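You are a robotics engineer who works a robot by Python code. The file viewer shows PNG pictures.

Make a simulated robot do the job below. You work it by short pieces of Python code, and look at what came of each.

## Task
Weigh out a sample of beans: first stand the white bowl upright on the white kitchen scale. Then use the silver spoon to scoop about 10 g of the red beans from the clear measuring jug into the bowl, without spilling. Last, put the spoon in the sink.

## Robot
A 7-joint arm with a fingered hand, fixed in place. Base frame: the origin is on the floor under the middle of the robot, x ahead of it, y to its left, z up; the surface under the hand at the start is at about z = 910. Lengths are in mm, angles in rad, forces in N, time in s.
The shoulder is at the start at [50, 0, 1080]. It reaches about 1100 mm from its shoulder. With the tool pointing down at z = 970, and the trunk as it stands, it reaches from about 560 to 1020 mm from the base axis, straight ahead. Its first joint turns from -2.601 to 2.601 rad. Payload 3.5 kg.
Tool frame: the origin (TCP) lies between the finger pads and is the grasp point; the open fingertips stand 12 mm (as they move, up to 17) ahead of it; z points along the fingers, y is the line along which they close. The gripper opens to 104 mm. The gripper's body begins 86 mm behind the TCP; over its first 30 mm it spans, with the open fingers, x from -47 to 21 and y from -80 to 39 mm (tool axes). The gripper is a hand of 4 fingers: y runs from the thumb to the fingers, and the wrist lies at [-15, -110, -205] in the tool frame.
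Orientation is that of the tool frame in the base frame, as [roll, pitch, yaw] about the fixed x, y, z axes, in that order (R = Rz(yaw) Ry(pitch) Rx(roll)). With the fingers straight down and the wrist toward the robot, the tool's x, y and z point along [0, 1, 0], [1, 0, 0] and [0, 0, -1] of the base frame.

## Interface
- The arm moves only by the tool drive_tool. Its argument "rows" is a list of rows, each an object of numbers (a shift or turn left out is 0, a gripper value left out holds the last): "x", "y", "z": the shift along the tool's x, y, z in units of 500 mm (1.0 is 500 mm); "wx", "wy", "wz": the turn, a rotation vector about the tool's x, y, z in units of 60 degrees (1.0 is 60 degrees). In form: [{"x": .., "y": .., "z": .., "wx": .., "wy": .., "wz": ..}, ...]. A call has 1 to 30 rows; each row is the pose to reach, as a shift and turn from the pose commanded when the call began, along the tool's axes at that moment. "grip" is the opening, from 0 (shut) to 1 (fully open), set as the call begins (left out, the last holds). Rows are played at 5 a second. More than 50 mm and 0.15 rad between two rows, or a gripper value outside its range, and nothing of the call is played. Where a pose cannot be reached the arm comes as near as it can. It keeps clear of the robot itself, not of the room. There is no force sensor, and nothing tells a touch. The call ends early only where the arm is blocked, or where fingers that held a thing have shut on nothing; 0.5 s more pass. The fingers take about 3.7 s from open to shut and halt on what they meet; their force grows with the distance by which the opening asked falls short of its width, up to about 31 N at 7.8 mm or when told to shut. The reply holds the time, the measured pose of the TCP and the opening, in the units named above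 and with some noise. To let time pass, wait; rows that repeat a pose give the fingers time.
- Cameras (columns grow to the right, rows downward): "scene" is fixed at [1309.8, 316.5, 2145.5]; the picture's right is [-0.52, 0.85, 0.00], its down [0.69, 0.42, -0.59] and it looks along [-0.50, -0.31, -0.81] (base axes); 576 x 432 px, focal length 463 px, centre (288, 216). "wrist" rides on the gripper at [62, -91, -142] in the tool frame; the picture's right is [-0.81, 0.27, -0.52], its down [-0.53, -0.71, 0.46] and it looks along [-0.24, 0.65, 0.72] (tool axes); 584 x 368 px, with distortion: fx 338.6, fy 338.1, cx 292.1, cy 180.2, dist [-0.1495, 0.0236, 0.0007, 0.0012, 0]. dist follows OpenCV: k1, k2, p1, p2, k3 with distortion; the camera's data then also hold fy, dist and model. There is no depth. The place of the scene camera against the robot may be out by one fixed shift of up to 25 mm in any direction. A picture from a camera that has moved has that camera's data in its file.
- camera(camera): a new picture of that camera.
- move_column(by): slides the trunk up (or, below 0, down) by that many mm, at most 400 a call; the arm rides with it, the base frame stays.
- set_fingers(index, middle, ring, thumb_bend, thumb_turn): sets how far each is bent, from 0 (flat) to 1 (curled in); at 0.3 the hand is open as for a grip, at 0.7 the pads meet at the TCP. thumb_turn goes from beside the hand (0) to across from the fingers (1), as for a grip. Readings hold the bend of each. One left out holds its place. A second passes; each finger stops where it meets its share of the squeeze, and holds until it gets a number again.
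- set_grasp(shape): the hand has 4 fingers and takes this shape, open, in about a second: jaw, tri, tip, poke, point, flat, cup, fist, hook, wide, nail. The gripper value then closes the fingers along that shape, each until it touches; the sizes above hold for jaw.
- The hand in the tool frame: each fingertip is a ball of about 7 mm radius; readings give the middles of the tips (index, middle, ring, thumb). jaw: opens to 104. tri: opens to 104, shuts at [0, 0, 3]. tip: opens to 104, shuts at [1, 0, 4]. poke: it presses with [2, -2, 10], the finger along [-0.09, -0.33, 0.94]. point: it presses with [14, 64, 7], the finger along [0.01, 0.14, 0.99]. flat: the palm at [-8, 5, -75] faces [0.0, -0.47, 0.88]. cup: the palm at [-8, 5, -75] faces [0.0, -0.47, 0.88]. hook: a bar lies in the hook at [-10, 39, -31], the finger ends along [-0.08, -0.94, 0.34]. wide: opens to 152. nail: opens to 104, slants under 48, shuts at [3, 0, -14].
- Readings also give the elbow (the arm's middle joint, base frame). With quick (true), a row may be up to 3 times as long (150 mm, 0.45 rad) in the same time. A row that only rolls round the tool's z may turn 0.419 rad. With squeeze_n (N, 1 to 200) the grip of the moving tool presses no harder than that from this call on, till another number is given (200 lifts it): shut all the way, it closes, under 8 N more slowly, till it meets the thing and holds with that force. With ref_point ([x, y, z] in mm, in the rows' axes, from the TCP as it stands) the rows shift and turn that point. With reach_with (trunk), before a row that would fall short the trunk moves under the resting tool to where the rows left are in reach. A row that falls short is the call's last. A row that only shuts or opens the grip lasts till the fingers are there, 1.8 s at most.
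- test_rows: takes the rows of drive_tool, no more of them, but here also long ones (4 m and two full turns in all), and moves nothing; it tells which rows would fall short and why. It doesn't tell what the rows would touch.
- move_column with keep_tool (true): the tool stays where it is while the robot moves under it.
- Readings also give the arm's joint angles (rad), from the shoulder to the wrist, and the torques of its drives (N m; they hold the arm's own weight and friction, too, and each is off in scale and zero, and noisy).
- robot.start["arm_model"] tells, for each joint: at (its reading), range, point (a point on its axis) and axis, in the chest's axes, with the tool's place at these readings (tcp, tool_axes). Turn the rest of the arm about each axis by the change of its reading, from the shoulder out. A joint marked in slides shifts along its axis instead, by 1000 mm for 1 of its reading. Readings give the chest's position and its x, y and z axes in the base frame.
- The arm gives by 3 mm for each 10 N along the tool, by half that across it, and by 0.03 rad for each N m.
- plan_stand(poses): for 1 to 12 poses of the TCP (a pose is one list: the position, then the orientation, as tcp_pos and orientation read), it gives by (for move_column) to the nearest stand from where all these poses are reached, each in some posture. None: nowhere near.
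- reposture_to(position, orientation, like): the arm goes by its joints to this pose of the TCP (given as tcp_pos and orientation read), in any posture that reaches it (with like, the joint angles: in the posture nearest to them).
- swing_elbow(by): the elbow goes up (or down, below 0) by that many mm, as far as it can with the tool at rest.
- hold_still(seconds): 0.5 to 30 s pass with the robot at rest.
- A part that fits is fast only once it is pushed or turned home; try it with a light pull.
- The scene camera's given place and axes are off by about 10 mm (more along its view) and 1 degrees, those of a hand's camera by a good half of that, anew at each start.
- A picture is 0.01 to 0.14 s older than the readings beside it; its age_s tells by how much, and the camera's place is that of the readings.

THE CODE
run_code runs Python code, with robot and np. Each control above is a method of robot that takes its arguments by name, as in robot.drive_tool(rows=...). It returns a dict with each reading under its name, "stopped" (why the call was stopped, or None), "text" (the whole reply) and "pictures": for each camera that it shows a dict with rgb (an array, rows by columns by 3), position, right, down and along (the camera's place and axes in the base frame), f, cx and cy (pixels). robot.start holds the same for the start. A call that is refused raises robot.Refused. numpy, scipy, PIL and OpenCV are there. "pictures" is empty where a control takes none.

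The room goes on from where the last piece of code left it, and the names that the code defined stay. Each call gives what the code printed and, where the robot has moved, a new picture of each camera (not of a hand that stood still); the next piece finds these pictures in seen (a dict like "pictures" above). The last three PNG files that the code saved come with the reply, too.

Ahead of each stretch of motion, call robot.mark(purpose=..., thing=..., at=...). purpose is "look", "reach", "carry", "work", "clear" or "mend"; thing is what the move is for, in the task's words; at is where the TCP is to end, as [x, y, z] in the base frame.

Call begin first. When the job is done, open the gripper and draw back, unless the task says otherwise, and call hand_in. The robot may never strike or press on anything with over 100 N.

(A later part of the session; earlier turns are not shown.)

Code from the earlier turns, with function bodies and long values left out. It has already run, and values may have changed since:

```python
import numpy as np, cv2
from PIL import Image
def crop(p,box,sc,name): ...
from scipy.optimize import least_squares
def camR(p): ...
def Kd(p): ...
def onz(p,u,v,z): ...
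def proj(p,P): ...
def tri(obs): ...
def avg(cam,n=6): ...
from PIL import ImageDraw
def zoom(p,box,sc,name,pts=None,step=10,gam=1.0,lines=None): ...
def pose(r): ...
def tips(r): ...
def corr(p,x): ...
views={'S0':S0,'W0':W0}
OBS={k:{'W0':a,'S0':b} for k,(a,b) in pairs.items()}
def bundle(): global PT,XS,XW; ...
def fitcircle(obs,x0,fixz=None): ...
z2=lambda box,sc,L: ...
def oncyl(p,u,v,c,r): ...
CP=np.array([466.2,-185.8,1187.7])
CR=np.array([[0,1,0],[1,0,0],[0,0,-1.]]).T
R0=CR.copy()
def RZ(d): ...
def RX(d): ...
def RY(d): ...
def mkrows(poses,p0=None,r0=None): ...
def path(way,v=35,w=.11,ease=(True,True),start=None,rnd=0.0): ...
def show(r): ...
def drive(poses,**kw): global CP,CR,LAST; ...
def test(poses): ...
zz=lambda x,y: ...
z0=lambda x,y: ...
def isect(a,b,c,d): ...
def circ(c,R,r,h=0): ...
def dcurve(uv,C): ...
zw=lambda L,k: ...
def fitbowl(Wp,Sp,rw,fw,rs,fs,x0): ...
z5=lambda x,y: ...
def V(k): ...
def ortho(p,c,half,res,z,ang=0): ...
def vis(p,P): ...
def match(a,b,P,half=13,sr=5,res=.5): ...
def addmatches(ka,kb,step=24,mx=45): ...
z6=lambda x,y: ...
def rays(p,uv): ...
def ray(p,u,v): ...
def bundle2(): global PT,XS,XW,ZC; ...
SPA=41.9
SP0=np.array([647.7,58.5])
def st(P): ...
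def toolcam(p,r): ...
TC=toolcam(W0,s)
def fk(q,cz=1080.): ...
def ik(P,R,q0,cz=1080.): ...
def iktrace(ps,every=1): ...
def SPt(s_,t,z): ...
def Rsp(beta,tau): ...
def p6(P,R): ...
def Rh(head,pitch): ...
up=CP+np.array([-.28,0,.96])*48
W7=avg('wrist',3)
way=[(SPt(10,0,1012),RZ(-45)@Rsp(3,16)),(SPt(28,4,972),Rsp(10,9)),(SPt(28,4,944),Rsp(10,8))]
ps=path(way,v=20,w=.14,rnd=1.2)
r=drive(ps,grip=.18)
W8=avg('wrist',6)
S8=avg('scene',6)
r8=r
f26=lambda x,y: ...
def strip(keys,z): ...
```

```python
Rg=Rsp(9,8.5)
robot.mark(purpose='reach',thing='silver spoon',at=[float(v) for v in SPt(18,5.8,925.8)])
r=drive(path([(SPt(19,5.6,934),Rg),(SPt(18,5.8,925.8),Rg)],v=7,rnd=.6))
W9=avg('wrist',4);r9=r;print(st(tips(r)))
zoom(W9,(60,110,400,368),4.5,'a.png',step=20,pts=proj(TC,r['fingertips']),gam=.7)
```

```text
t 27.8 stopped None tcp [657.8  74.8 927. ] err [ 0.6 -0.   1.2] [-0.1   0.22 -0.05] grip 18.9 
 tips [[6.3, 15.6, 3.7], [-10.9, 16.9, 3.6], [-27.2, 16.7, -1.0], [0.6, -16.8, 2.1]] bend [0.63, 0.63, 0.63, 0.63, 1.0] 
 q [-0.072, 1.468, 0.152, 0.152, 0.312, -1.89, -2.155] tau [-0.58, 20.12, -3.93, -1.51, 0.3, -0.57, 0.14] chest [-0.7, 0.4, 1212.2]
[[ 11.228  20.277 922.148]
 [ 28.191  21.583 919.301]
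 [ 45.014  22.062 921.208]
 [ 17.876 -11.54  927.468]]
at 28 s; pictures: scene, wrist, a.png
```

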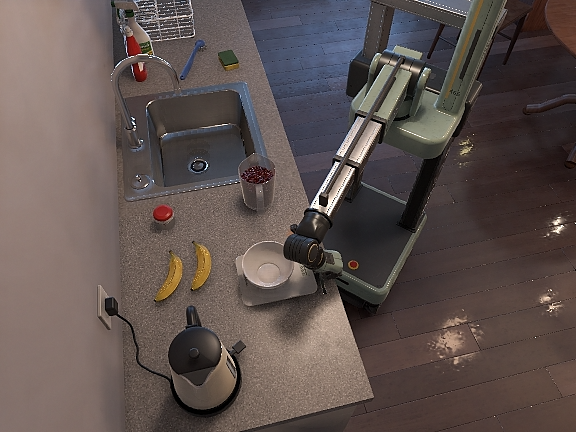

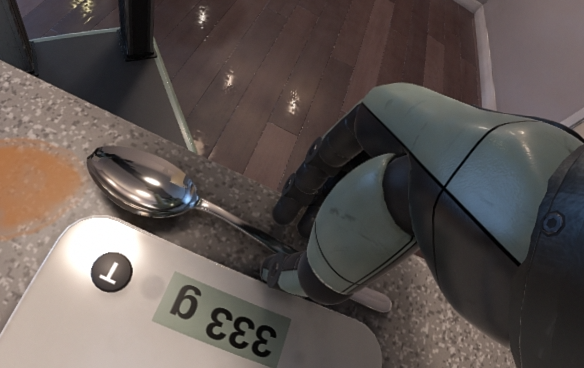

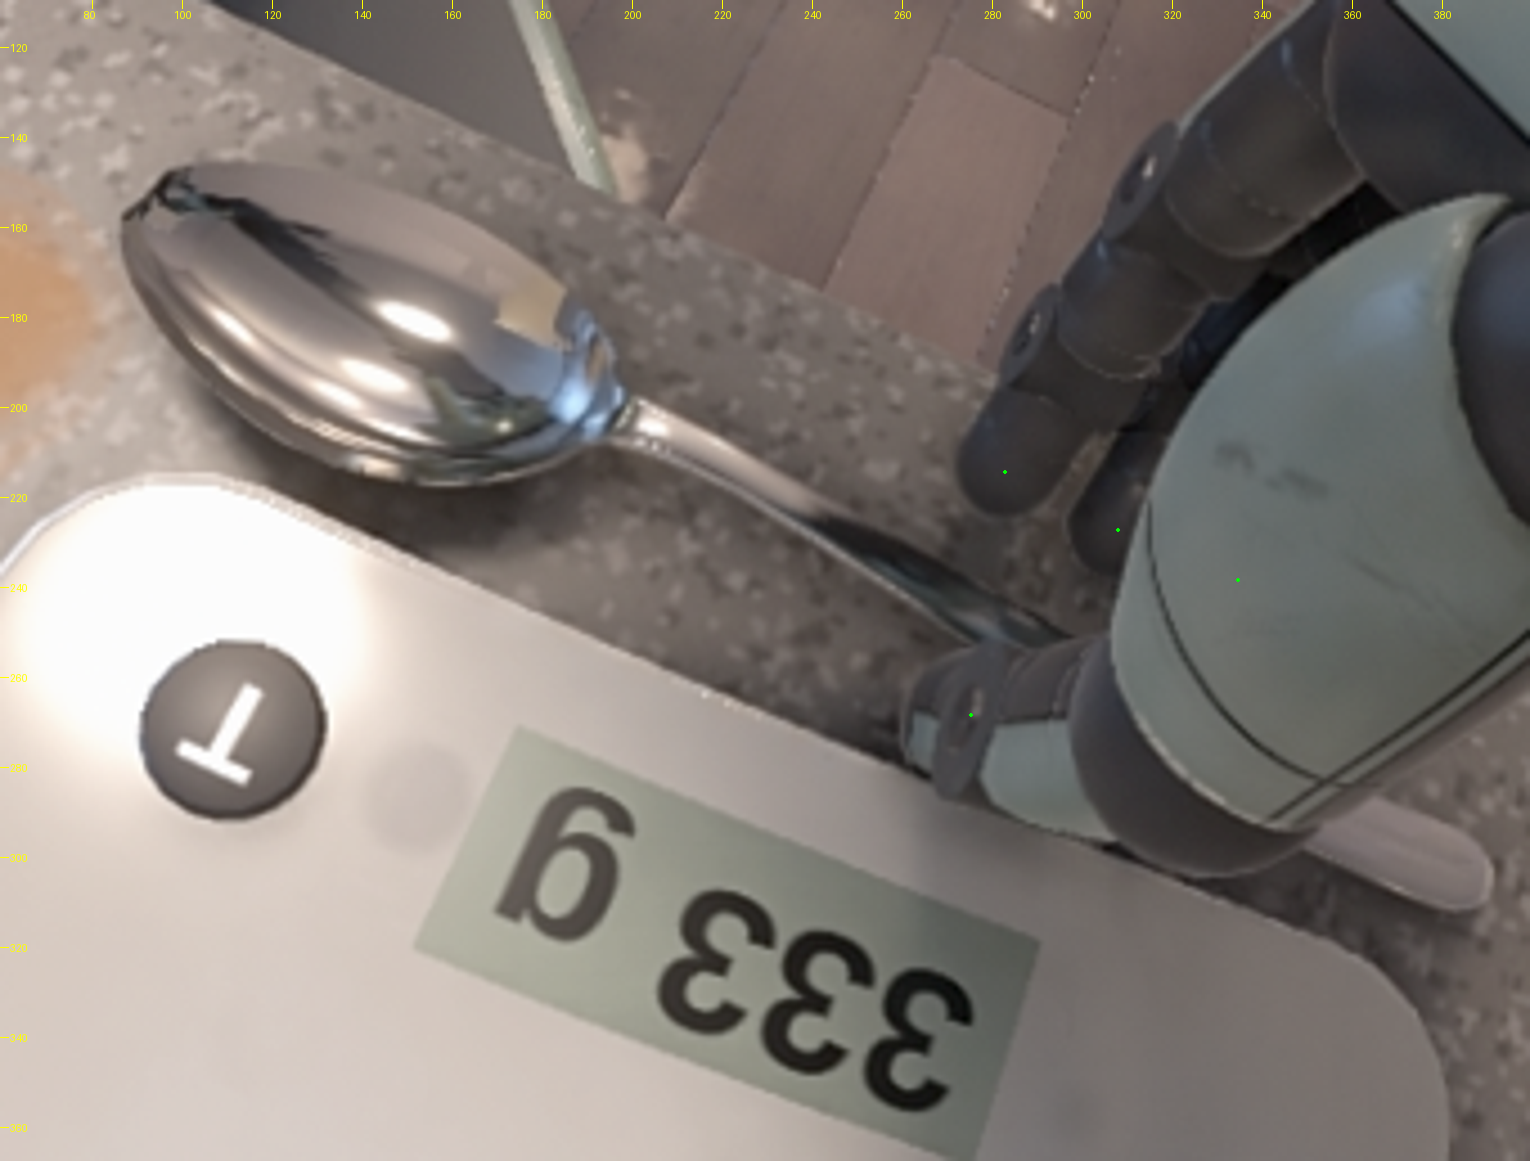

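```python
Pg=SPt(18,6.2,923.8)
r=drive([(Pg,Rg)]);print(st(tips(r)))
r=drive([(Pg,Rg)],grip=0,squeeze_n=12)
W10=avg('wrist',4);r10=r;print(st(tips(r)))
zoom(W10,(60,110,400,368),4.5,'a.png',step=20,pts=proj(TC,r['fingertips']),gam=.7)
```

```text
t 28.3 stopped None tcp [657.6  76.5 925. ] err [0.6 1.4 1.2] [-0.15  0.1  -0.09] grip 18.5 
 tips [[6.3, 15.6, 3.7], [-11.0, 16.0, 2.7], [-27.1, 16.3, 0.1], [0.6, -16.8, 2.1]] bend [0.63, 0.63, 0.63, 0.63, 1.0] 
 q [-0.07, 1.466, 0.152, 0.152, 0.312, -1.888, -2.157] tau [0.05, 17.78, -3.25, -1.37, 0.01, -0.3, 0.08] chest [-1.0, 0.5, 1212.3]
[[ 12.212  21.675 920.148]
 [ 29.44   22.238 918.329]
 [ 45.737  22.933 918.277]
 [ 18.876 -10.142 925.45 ]]
t 29.9 stopped None tcp [658.4  75.  924.5] err [ 1.4 -0.1  0.7] [-0.03  0.21 -0.11] grip 2.6 
 tips [[5.1, 8.0, 5.5], [-10.9, 9.5, 4.4], [-28.0, 8.2, 0.9], [0.9, -10.1, 2.7]] bend [0.68, 0.69, 0.7, 0.69, 1.0] 
 q [-0.07, 1.466, 0.152, 0.152, 0.312, -1.888, -2.159] tau [-1.62, 18.51, -3.59, -0.96, 0.35, -0.45, 0.06] chest [-0.8, 0.3, 1212.2]
[[ 12.879  12.232 918.786]
 [ 28.809  13.898 917.078]
 [ 46.275  13.149 917.942]
 [ 17.918  -5.253 923.474]]
at 30 s; pictures: scene, wrist, a.png
```

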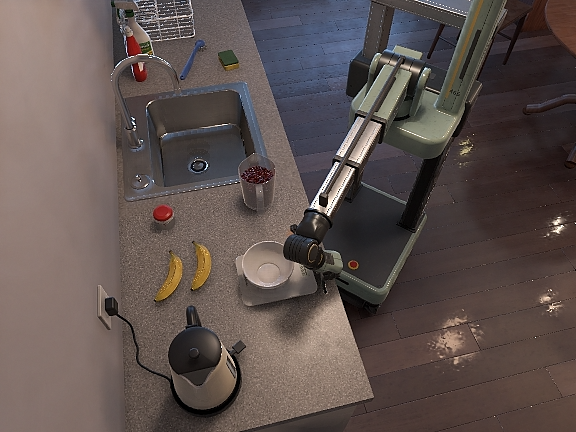

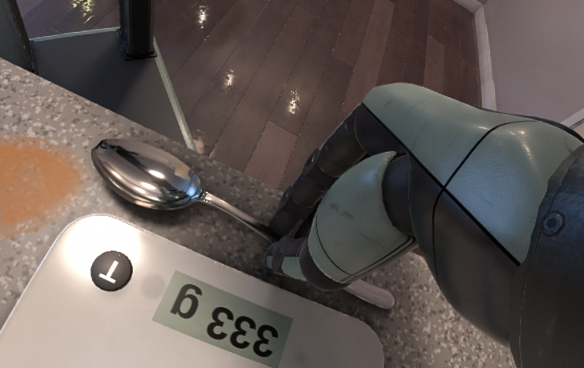

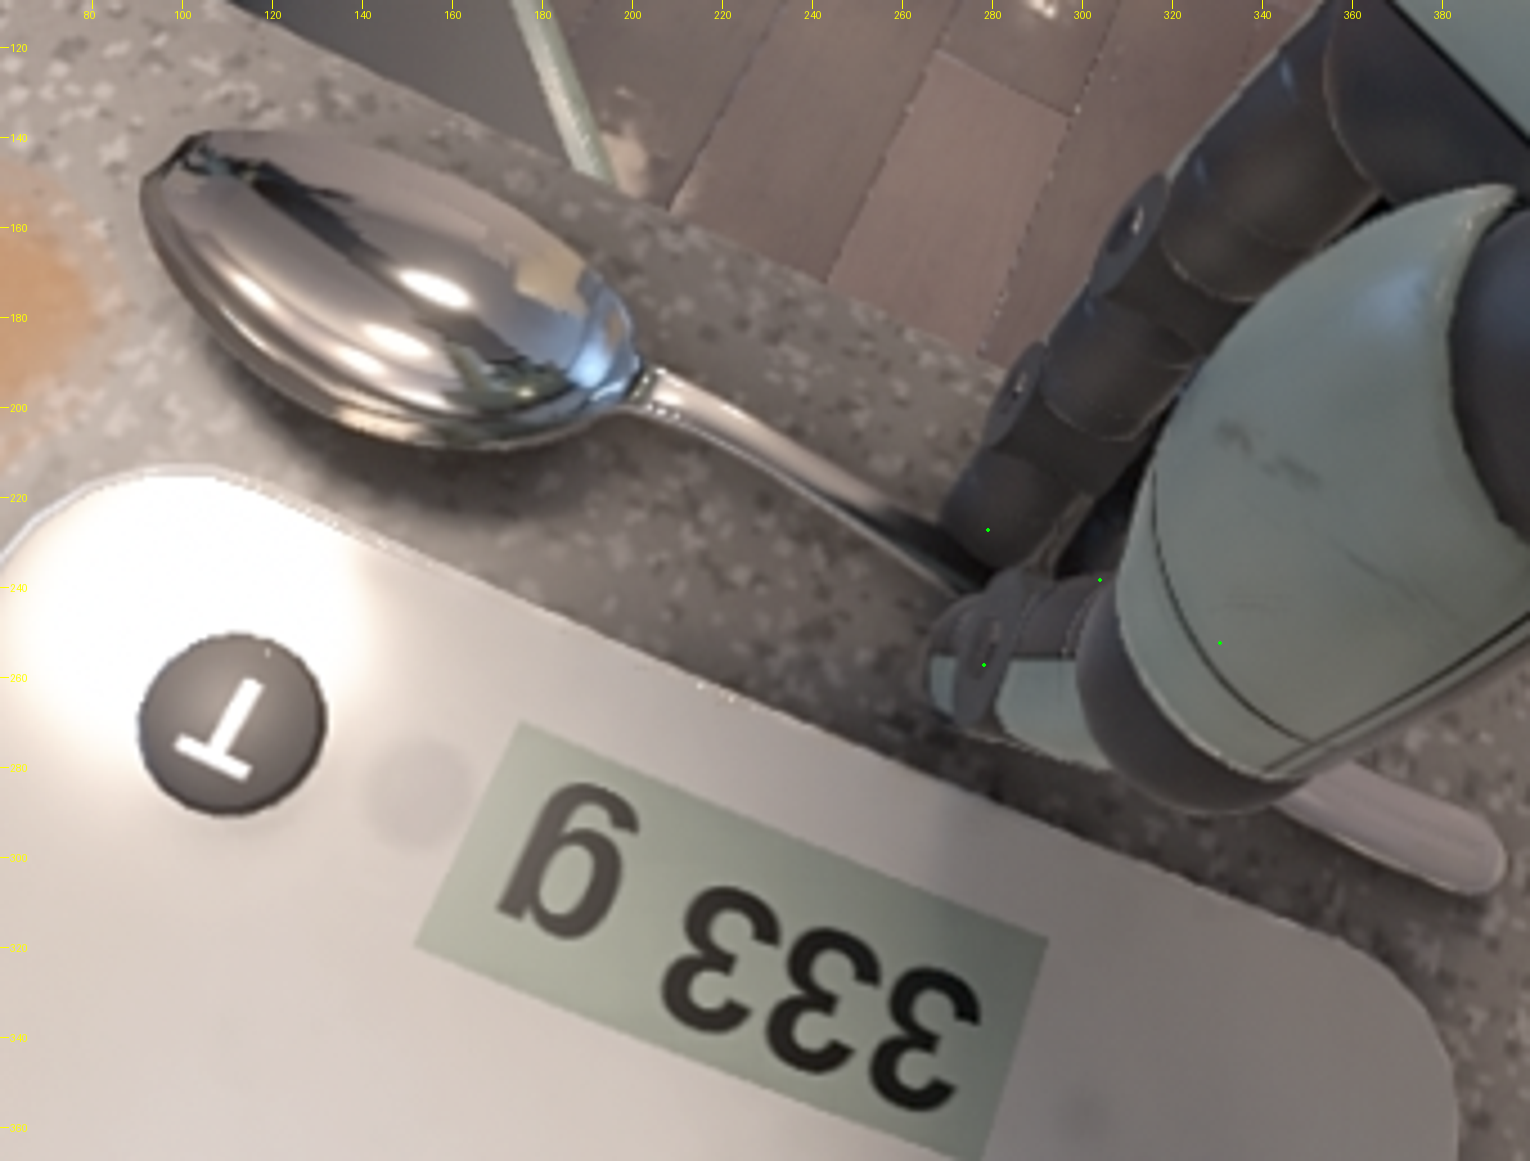

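```python
robot.mark(purpose='carry',thing='silver spoon',at=[480,-275,1150])
r=drive([(SPt(18,6.2,925.5),Rg),(SPt(18,6.2,932),Rg),(SPt(17,6,943),Rsp(8,9.5)),(SPt(16,6,954),Rsp(7,11)),(SPt(15,6,962),Rsp(6,12))],grip=0,squeeze_n=200)
W11=avg('wrist',4);S11=avg('scene',4);r11=r
zoom(W11,(60,110,400,368),4.5,'a.png',step=20,pts=proj(TC,r['fingertips']),gam=.7)
```

```text
t 31.6 stopped None tcp [656.3  73.8 962.7] err [1.4 0.8 0.7] [-0.08  0.02 -0.25] grip 1.1 
 tips [[7.3, 4.4, 3.4], [-11.7, 5.5, 2.0], [-27.0, 3.3, -1.7], [-0.1, 0.9, -0.7]] bend [0.71, 0.71, 0.72, 0.73, 1.0] 
 q [-0.073, 1.531, 0.141, 0.141, 0.295, -1.874, -2.169] tau [-0.04, 20.13, -2.13, -0.92, 0.38, -0.79, 0.07] chest [-0.6, 0.4, 1212.2]
at 32 s; pictures: scene, wrist, a.png
```

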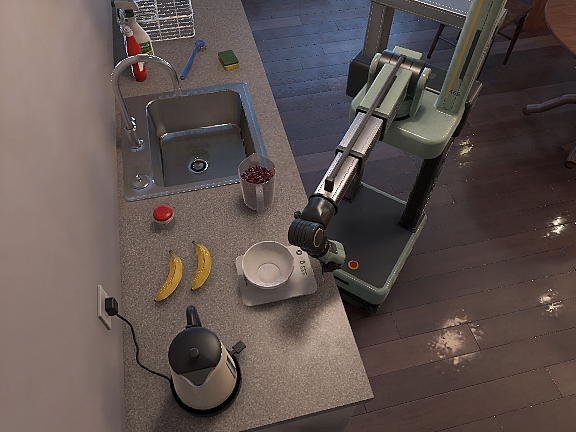

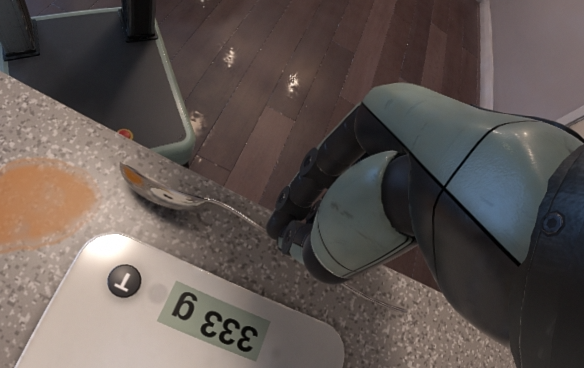

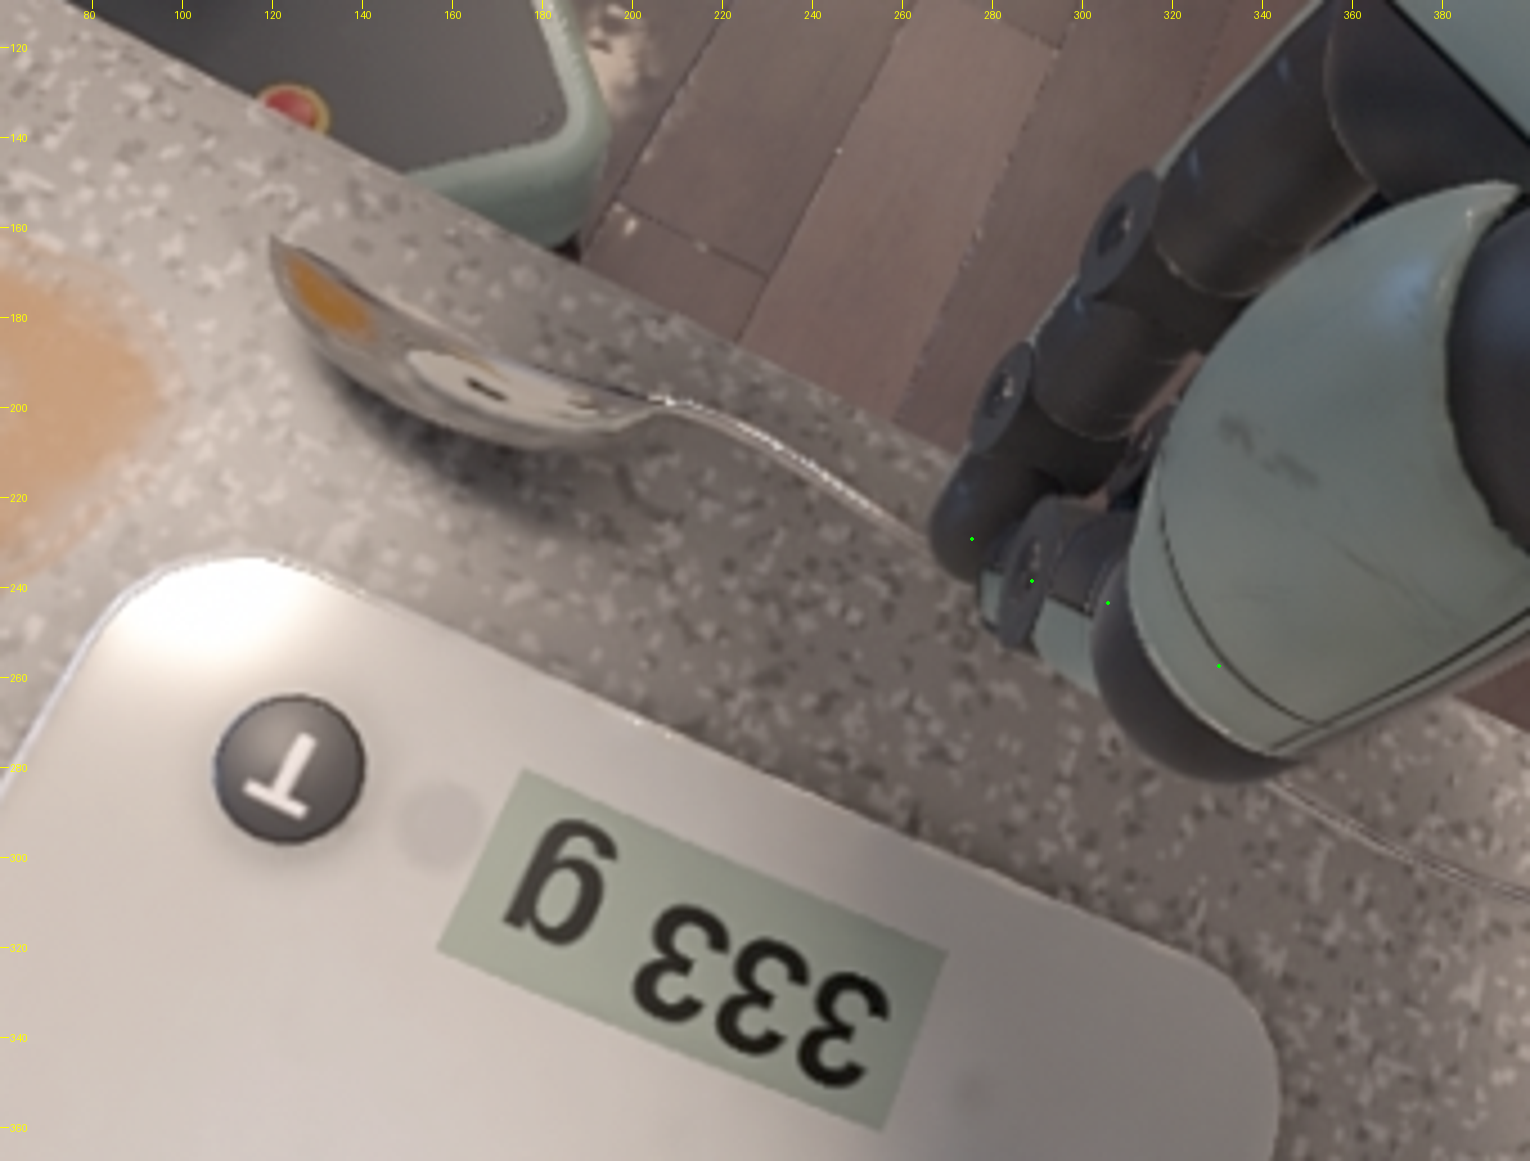

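```python
W12=avg('wrist',8);S12=avg('scene',8)
zoom(W12,(240,190,430,330),8,'a.png',step=10,pts=proj(TC,r['fingertips']),gam=.6)
zoom(S12,(280,210,360,310),12,'b.png',gam=.7)
zoom(W12,(105,145,275,250),9,'c.png',step=10,gam=.8)
def fit3(uvs,cam=TC,d0=(190,170,200)):
    rs=np.array([ray(cam,*uv) for uv in uvs])
    def res(d):
        P=rs*d[:,None];return [np.linalg.norm(P[0]-P[1])-62.8,np.linalg.norm(P[1]-P[2])-126.3,np.linalg.norm(P[0]-P[2])-188.6]
    o=least_squares(res,d0);return cam['position']+rs*o.x[:,None],o.fun
for uv in ([(97,144),(203,196),(393,301)],[(120,162),(207,199),(405,311)]):
    P,e=fit3(uv);print(P,e)
p,R=pose(r11);print(st(p+P@R.T))
```

```text
[[110.921   2.129  19.726]
 [ 49.611   0.772   6.196]
 [-76.426  -1.083  -1.74 ]] [0. 0. 0.]
[[102.056  16.676  49.2  ]
 [ 45.808  10.108  22.055]
 [-72.608 -11.889 -15.967]] [-0.  0.  0.]
[[-90.347  11.362 922.207]
 [-31.458  10.783 944.015]
 [ 90.767  -2.379 972.991]]
at 32 s; pictures: a.png, b.png, c.png
```

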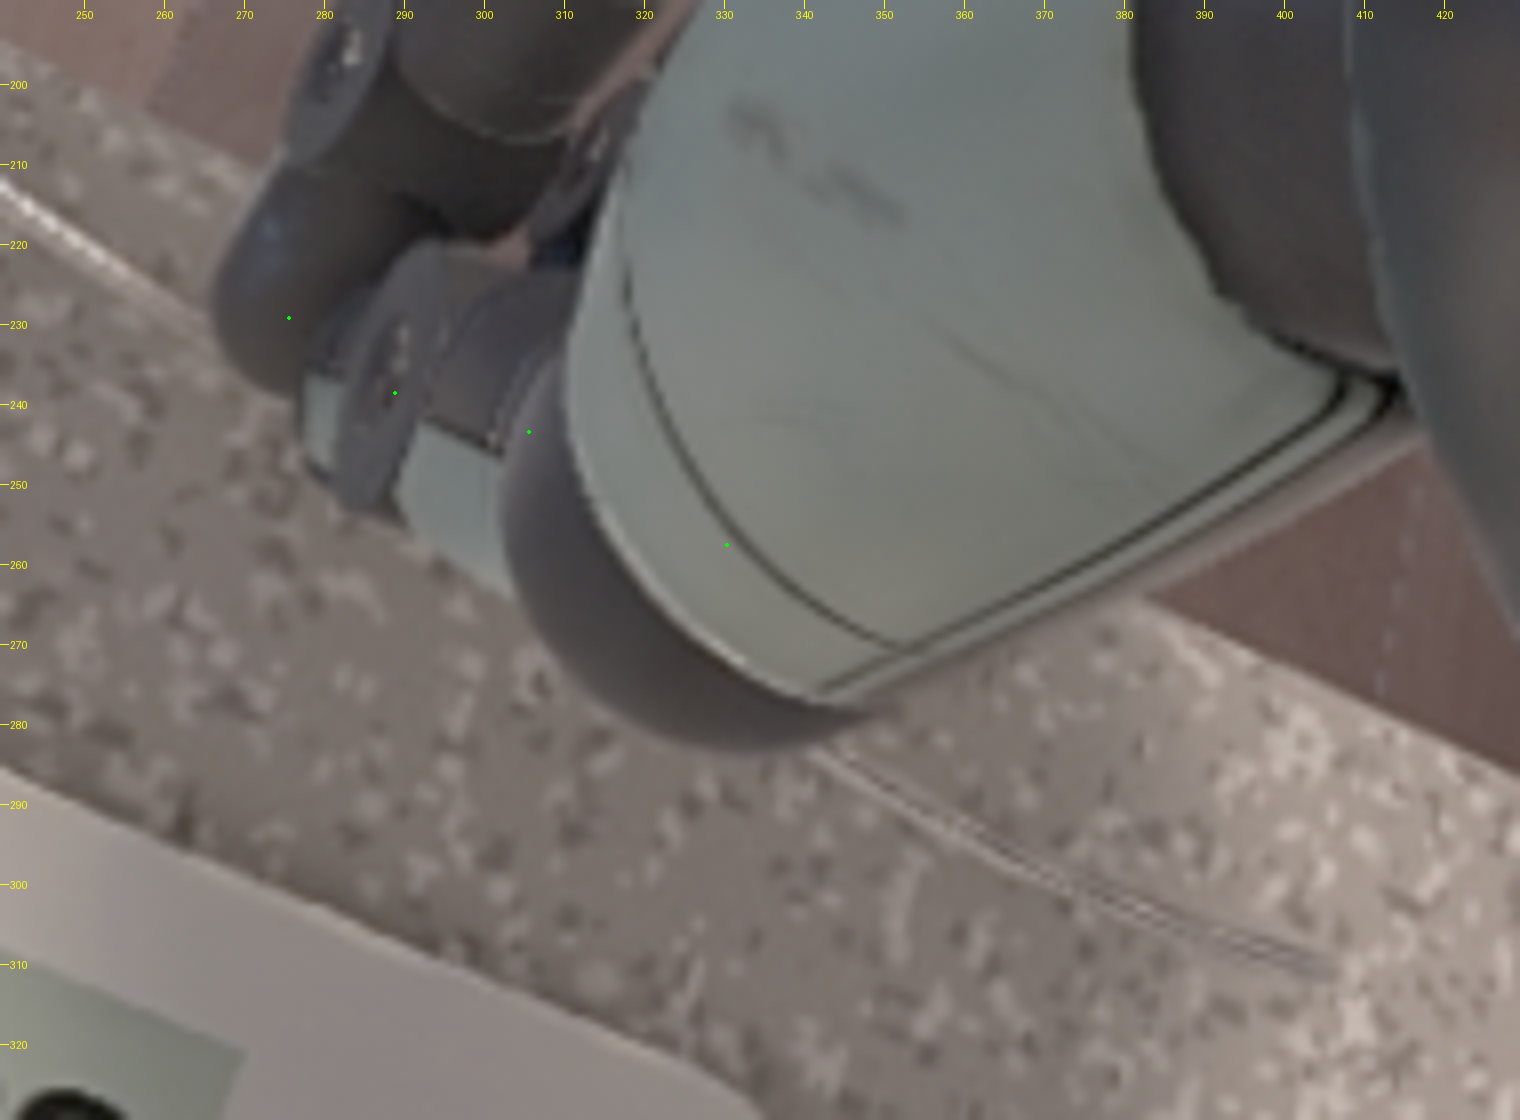

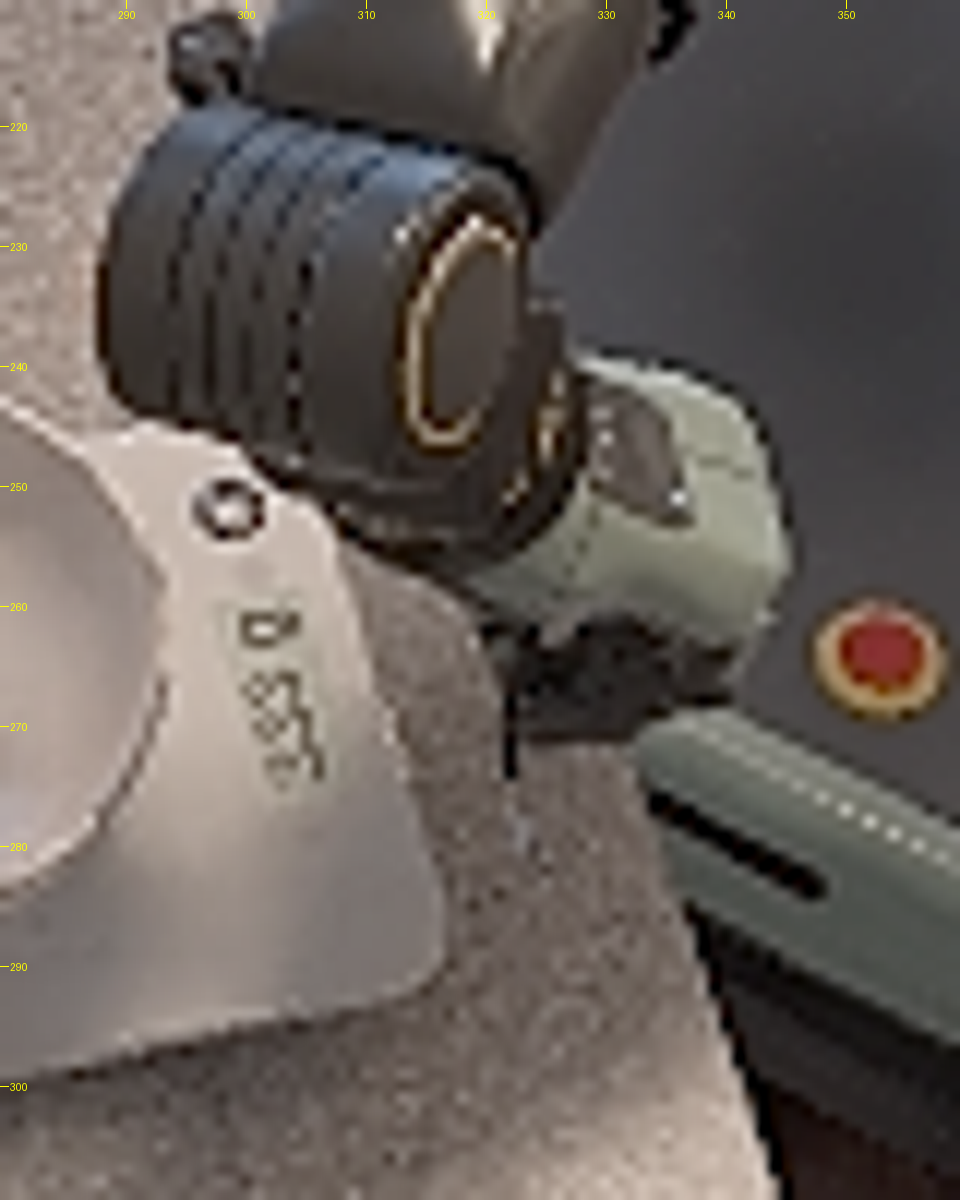

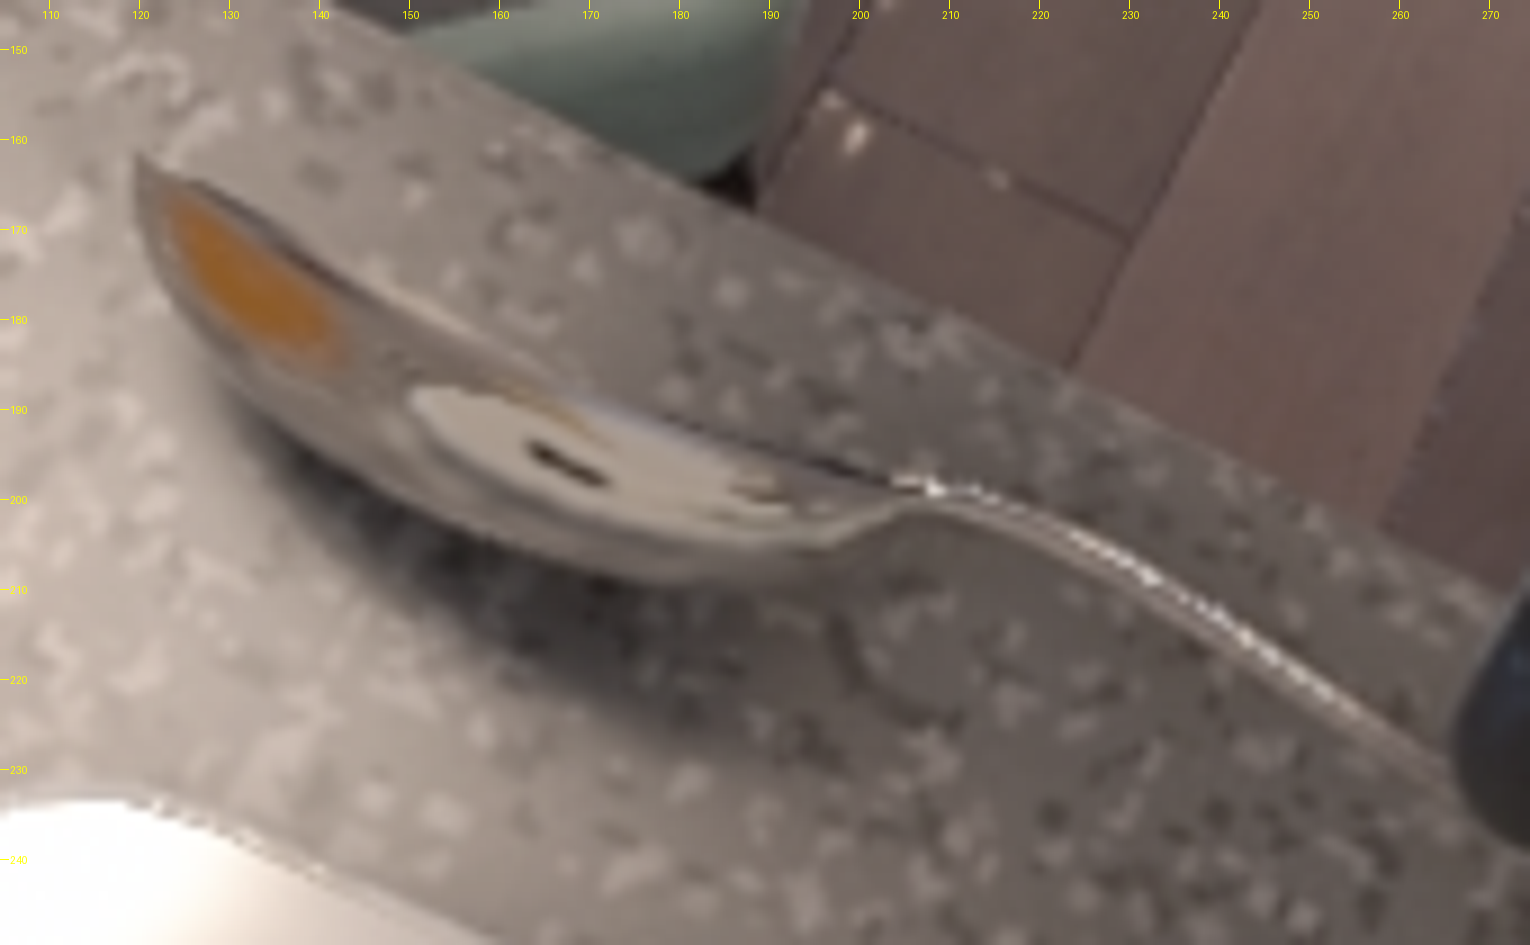

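```python
robot.mark(purpose='mend',thing='silver spoon',at=[float(v) for v in SPt(19,8,929)])
r=drive(path([(SPt(19,8,929),Rsp(7,5))],v=9))
W13=avg('wrist',2)
zoom(W13,(60,110,420,368),3.5,'a.png',step=20,pts=proj(TC,r['fingertips']),gam=.7)
r=drive([(CP,CR)],grip=.18)
W14=avg('wrist',4);r14=r
zoom(W14,(60,110,400,368),4.5,'b.png',step=20,pts=proj(TC,r['fingertips']),gam=.7)
```

```text
t 33.4 stopped None tcp [656.9  78.3 929.1] err [0.4 1.2 0.1] [0.07 0.11 0.03] grip 0.0 
 tips [[2.0, 6.5, 3.5], [-11.6, 4.8, 3.0], [-27.0, 3.3, -1.7], [-2.8, 2.2, -1.7]] bend [0.69, 0.71, 0.71, 0.74, 1.0] 
 q [-0.054, 1.468, 0.152, 0.152, 0.375, -1.901, -2.169] tau [-0.74, 20.42, -4.6, -1.75, 0.57, -0.72, 0.11] chest [-0.6, 0.4, 1212.2]
t 34.6 stopped None tcp [657.8  79.1 929.9] err [1.3 2.  0.9] [ 0.24 -0.01  0.04] grip 18.5 
 tips [[6.2, 17.9, 4.4], [-11.3, 16.3, 4.7], [-26.9, 16.6, 1.0], [-0.2, -16.2, 3.5]] bend [0.62, 0.62, 0.63, 0.63, 1.0] 
 q [-0.054, 1.47, 0.152, 0.152, 0.375, -1.901, -2.168] tau [0.0, 18.94, -5.06, -2.51, 0.21, -0.64, 0.02] chest [-0.7, 0.5, 1212.2]
at 35 s; pictures: scene, wrist, a.png, b.png
```

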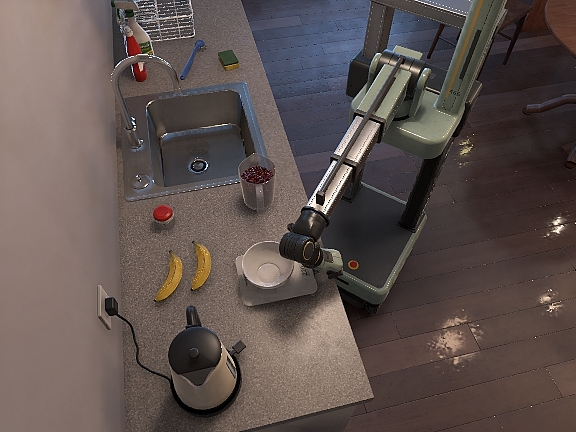

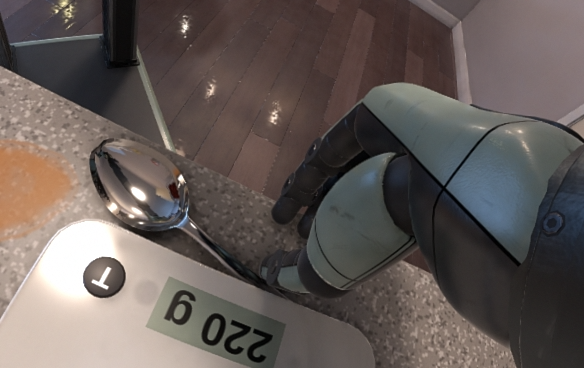

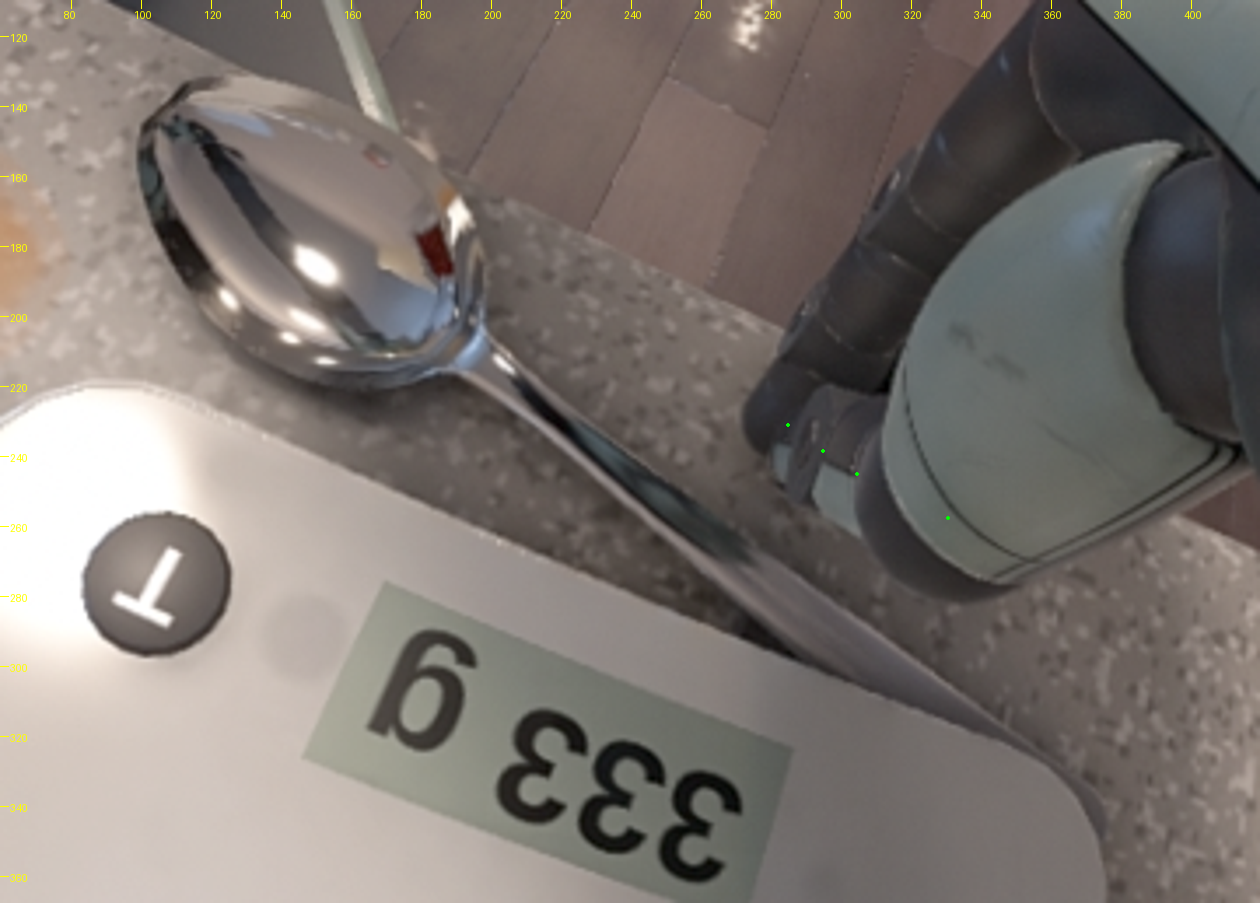

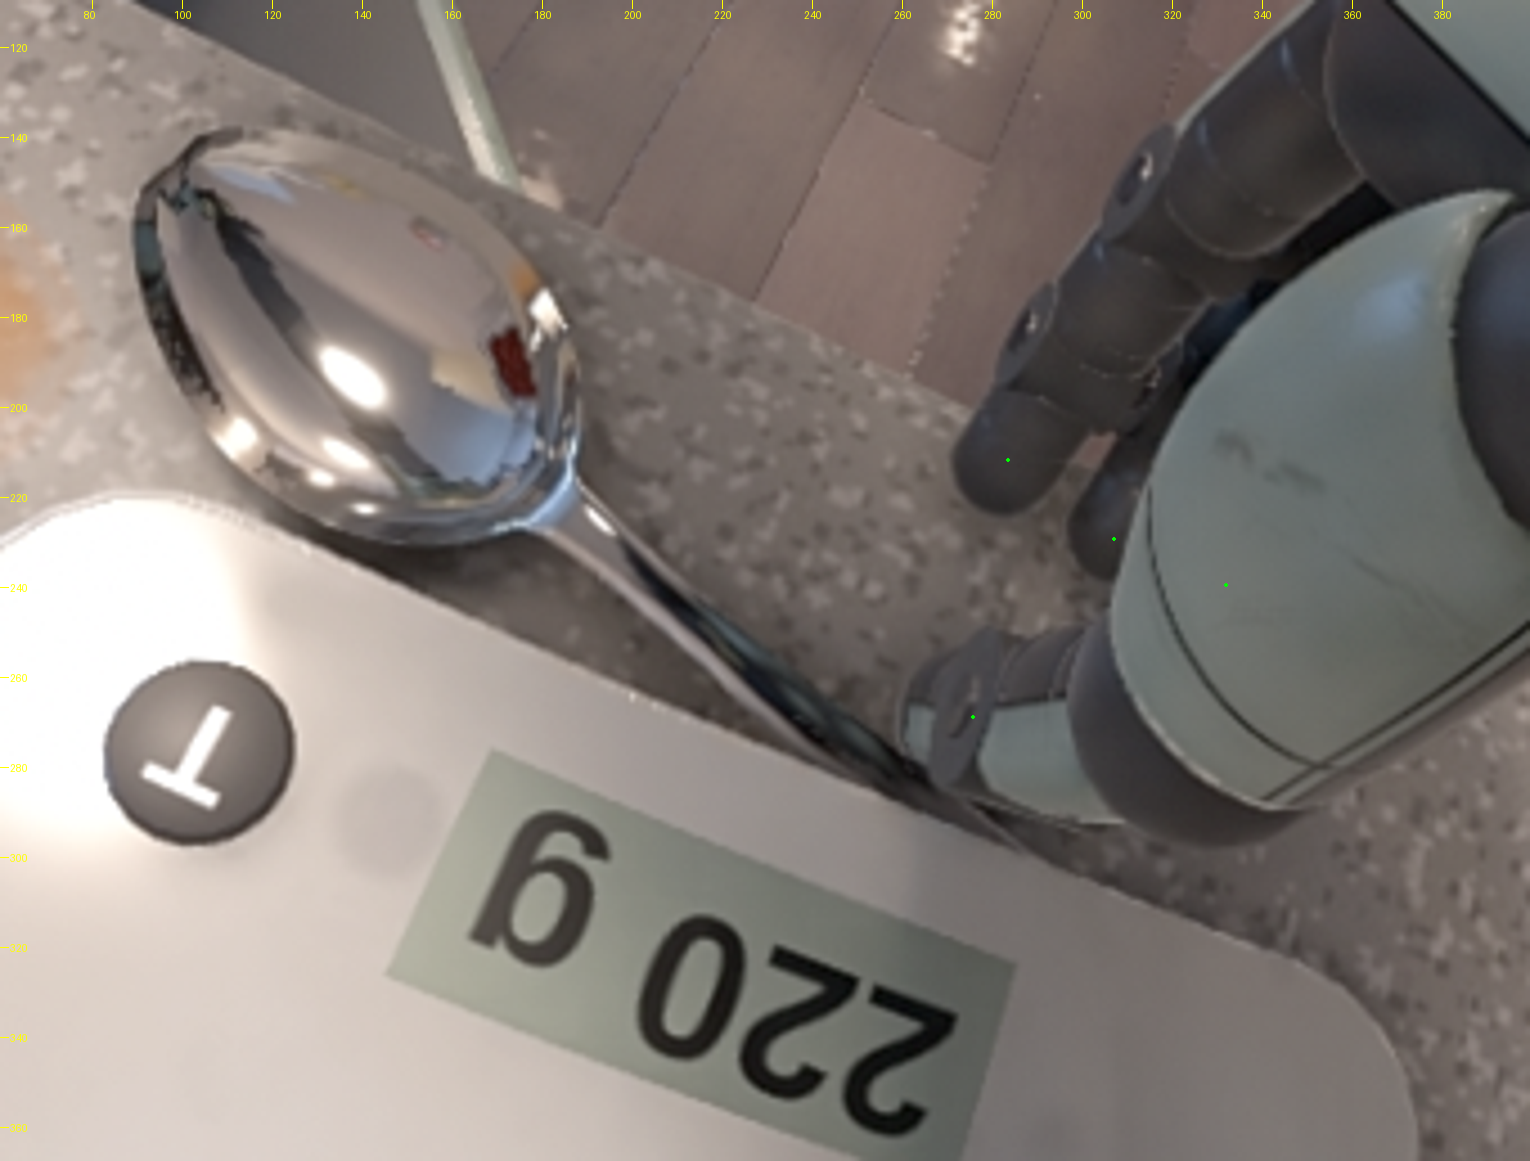

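```python
Wc13,Wc14=corr(W13,XW),corr(W14,XW)
S14=avg('scene',6)
strip((corr(W9,XW),Wc13,Wc14,corr(S14,XS)),920)
print(st(tips(r14)),st(Wc14['position']))
for Wc,L in ((Wc13,[(106,138,923),(196,210,926),(270,269,921),(374,342,913)]),(Wc14,[(97,146,923),(184,221,926),(244,272,922)])):
    print([st(onz(Wc,*a)).round(1) for a in L])
z45=lambda x,y:z2((60,110),4.5,[(x,y)])[0]
print([st(onz(Wc14,*z45(*a),929.3)).round(1) for a in [(491,750),(1016,964),(385,974)]],[st(PT[n]).round(1) for n in('lcd4','lcd2','lcd1')])
```

```text
[[ 14.401  26.015 924.68 ]
 [ 31.751  24.382 922.4  ]
 [ 47.68   25.008 924.131]
 [ 21.218  -7.864 927.887]] [ -20.288  -71.065 1089.023]
[array([-91.7,  13.2, 923. ]), array([-30.3,  -0. , 926. ]), array([ 18.1,  -8.5, 921. ]), array([ 93.7, -18.8, 913. ])]
[array([-92.4,   7. , 923. ]), array([-32.5,  -7.9, 926. ]), array([  6.1, -16.1, 922. ])]
[array([-25.9, -36.2, 929.3]), array([ 33.4, -32.9, 929.3]), array([-24.7, -59.5, 929.3])] [array([-25.9, -35.4, 929.1]), array([ 33.4, -32.3, 929.2]), array([-24.6, -58.9, 929.3])]
at 35 s; pictures: a.png
```

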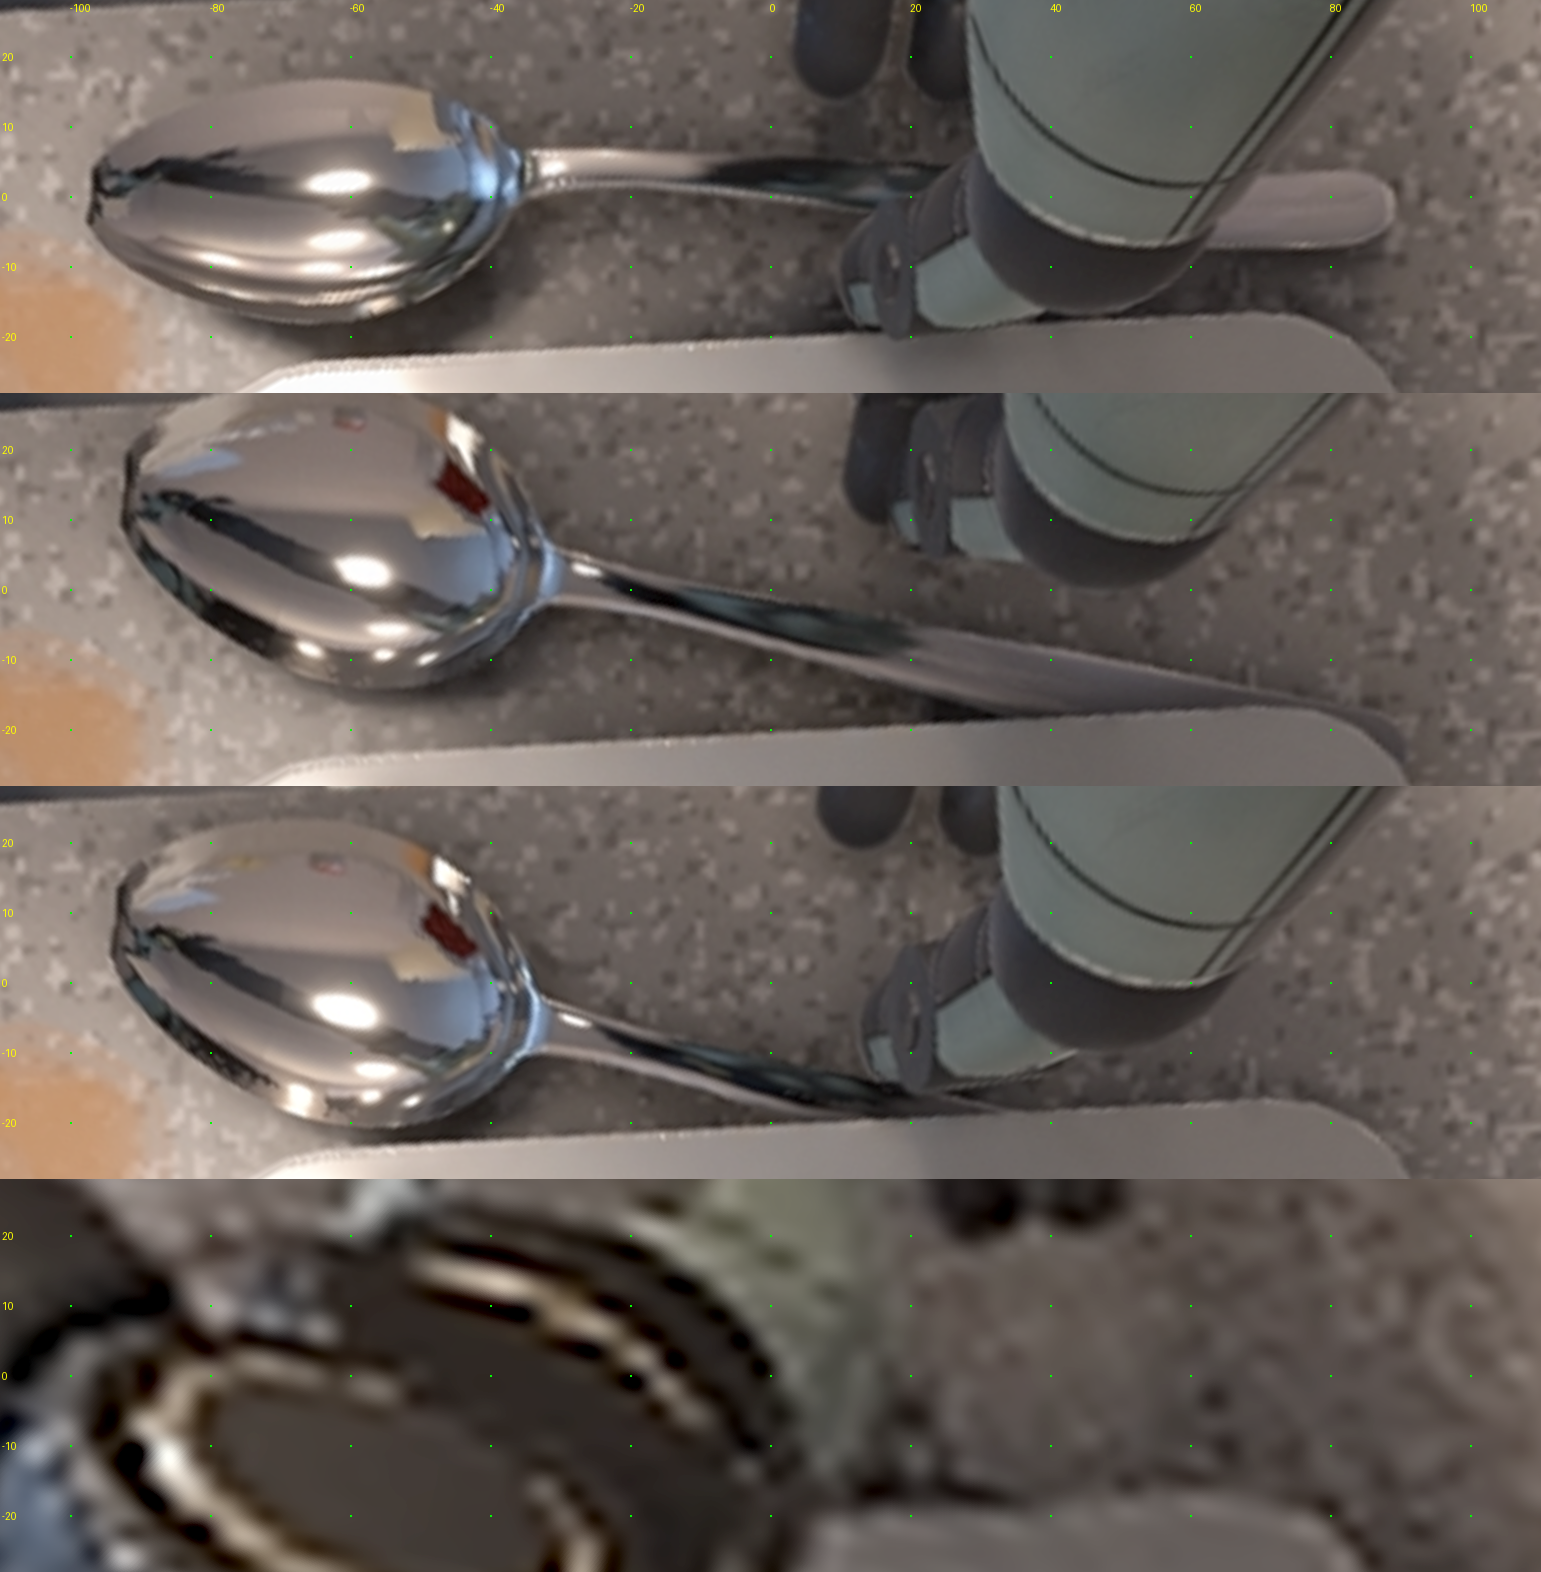

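```python
TH=np.array([0.2,-16.6,2.8])
def byth(s_,t,z,R): return (SPt(s_,t,z)-R@TH,R)
Rn=RZ(-11)@Rsp(6,4)
robot.mark(purpose='mend',thing='silver spoon',at=[float(v) for v in byth(-16,-11,927,Rn)[0]])
ps=path([byth(20,-6,939,Rsp(7,5)),byth(-17,-17.3,940,Rn)],v=11,rnd=.7);iktrace(ps,2);test(ps+[byth(-16,-11,927,Rn)])
r=drive(ps)
W15=avg('wrist',4);S15=avg('scene',4);r15=r;print(st(tips(r)))
strip((Wc14,corr(W15,XW),corr(S15,XS)),925)
zoom(W15,(60,110,400,368),4.5,'b.png',step=20,pts=proj(TC,r['fingertips']),gam=.7)
```

```text
0 [656.  78. 932.] [-0.053  1.472  0.151  0.151  0.377 -1.904 -2.168] [ 748.   37. 1143.]
2 [652.  74. 941.] [-0.04   1.483  0.148  0.148  0.394 -1.903 -2.138] [ 742.   27. 1151.]
4 [643.  58. 941.] [-0.001  1.481  0.14   0.14   0.429 -1.877 -2.084] [ 728.    1. 1151.]
6 [638.  49. 942.] [ 0.021  1.48   0.136  0.136  0.447 -1.861 -2.054] [ 719.  -14. 1151.]
every row is in reach
fingertips at the last pose, as now bent (base frame): [[621.0, 65.0, 925.0], [636.0, 75.0, 923.0], [650.0, 83.0, 925.0], [643.0, 40.0, 927.0]]
t 36.6 stopped None tcp [640.4  49.2 942.7] err [2.1 0.4 1.1] [ 0.22 -0.16 -0.01] grip 18.0 
 tips [[6.5, 16.7, 4.2], [-11.0, 16.5, 4.1], [-26.9, 16.6, 1.0], [-1.2, -17.6, 2.8]] bend [0.62, 0.63, 0.63, 0.63, 1.0] 
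 q [0.019, 1.482, 0.136, 0.136, 0.447, -1.859, -2.053] tau [-0.36, 20.17, -4.74, -2.14, 0.62, -0.57, 0.1] chest [-0.7, 0.2, 1212.2]
[[-15.419  15.337 937.973]
 [  1.646  11.829 936.305]
 [ 17.544   9.077 937.755]
 [-14.006 -19.678 941.087]]
at 37 s; pictures: scene, wrist, a.png, b.png
```

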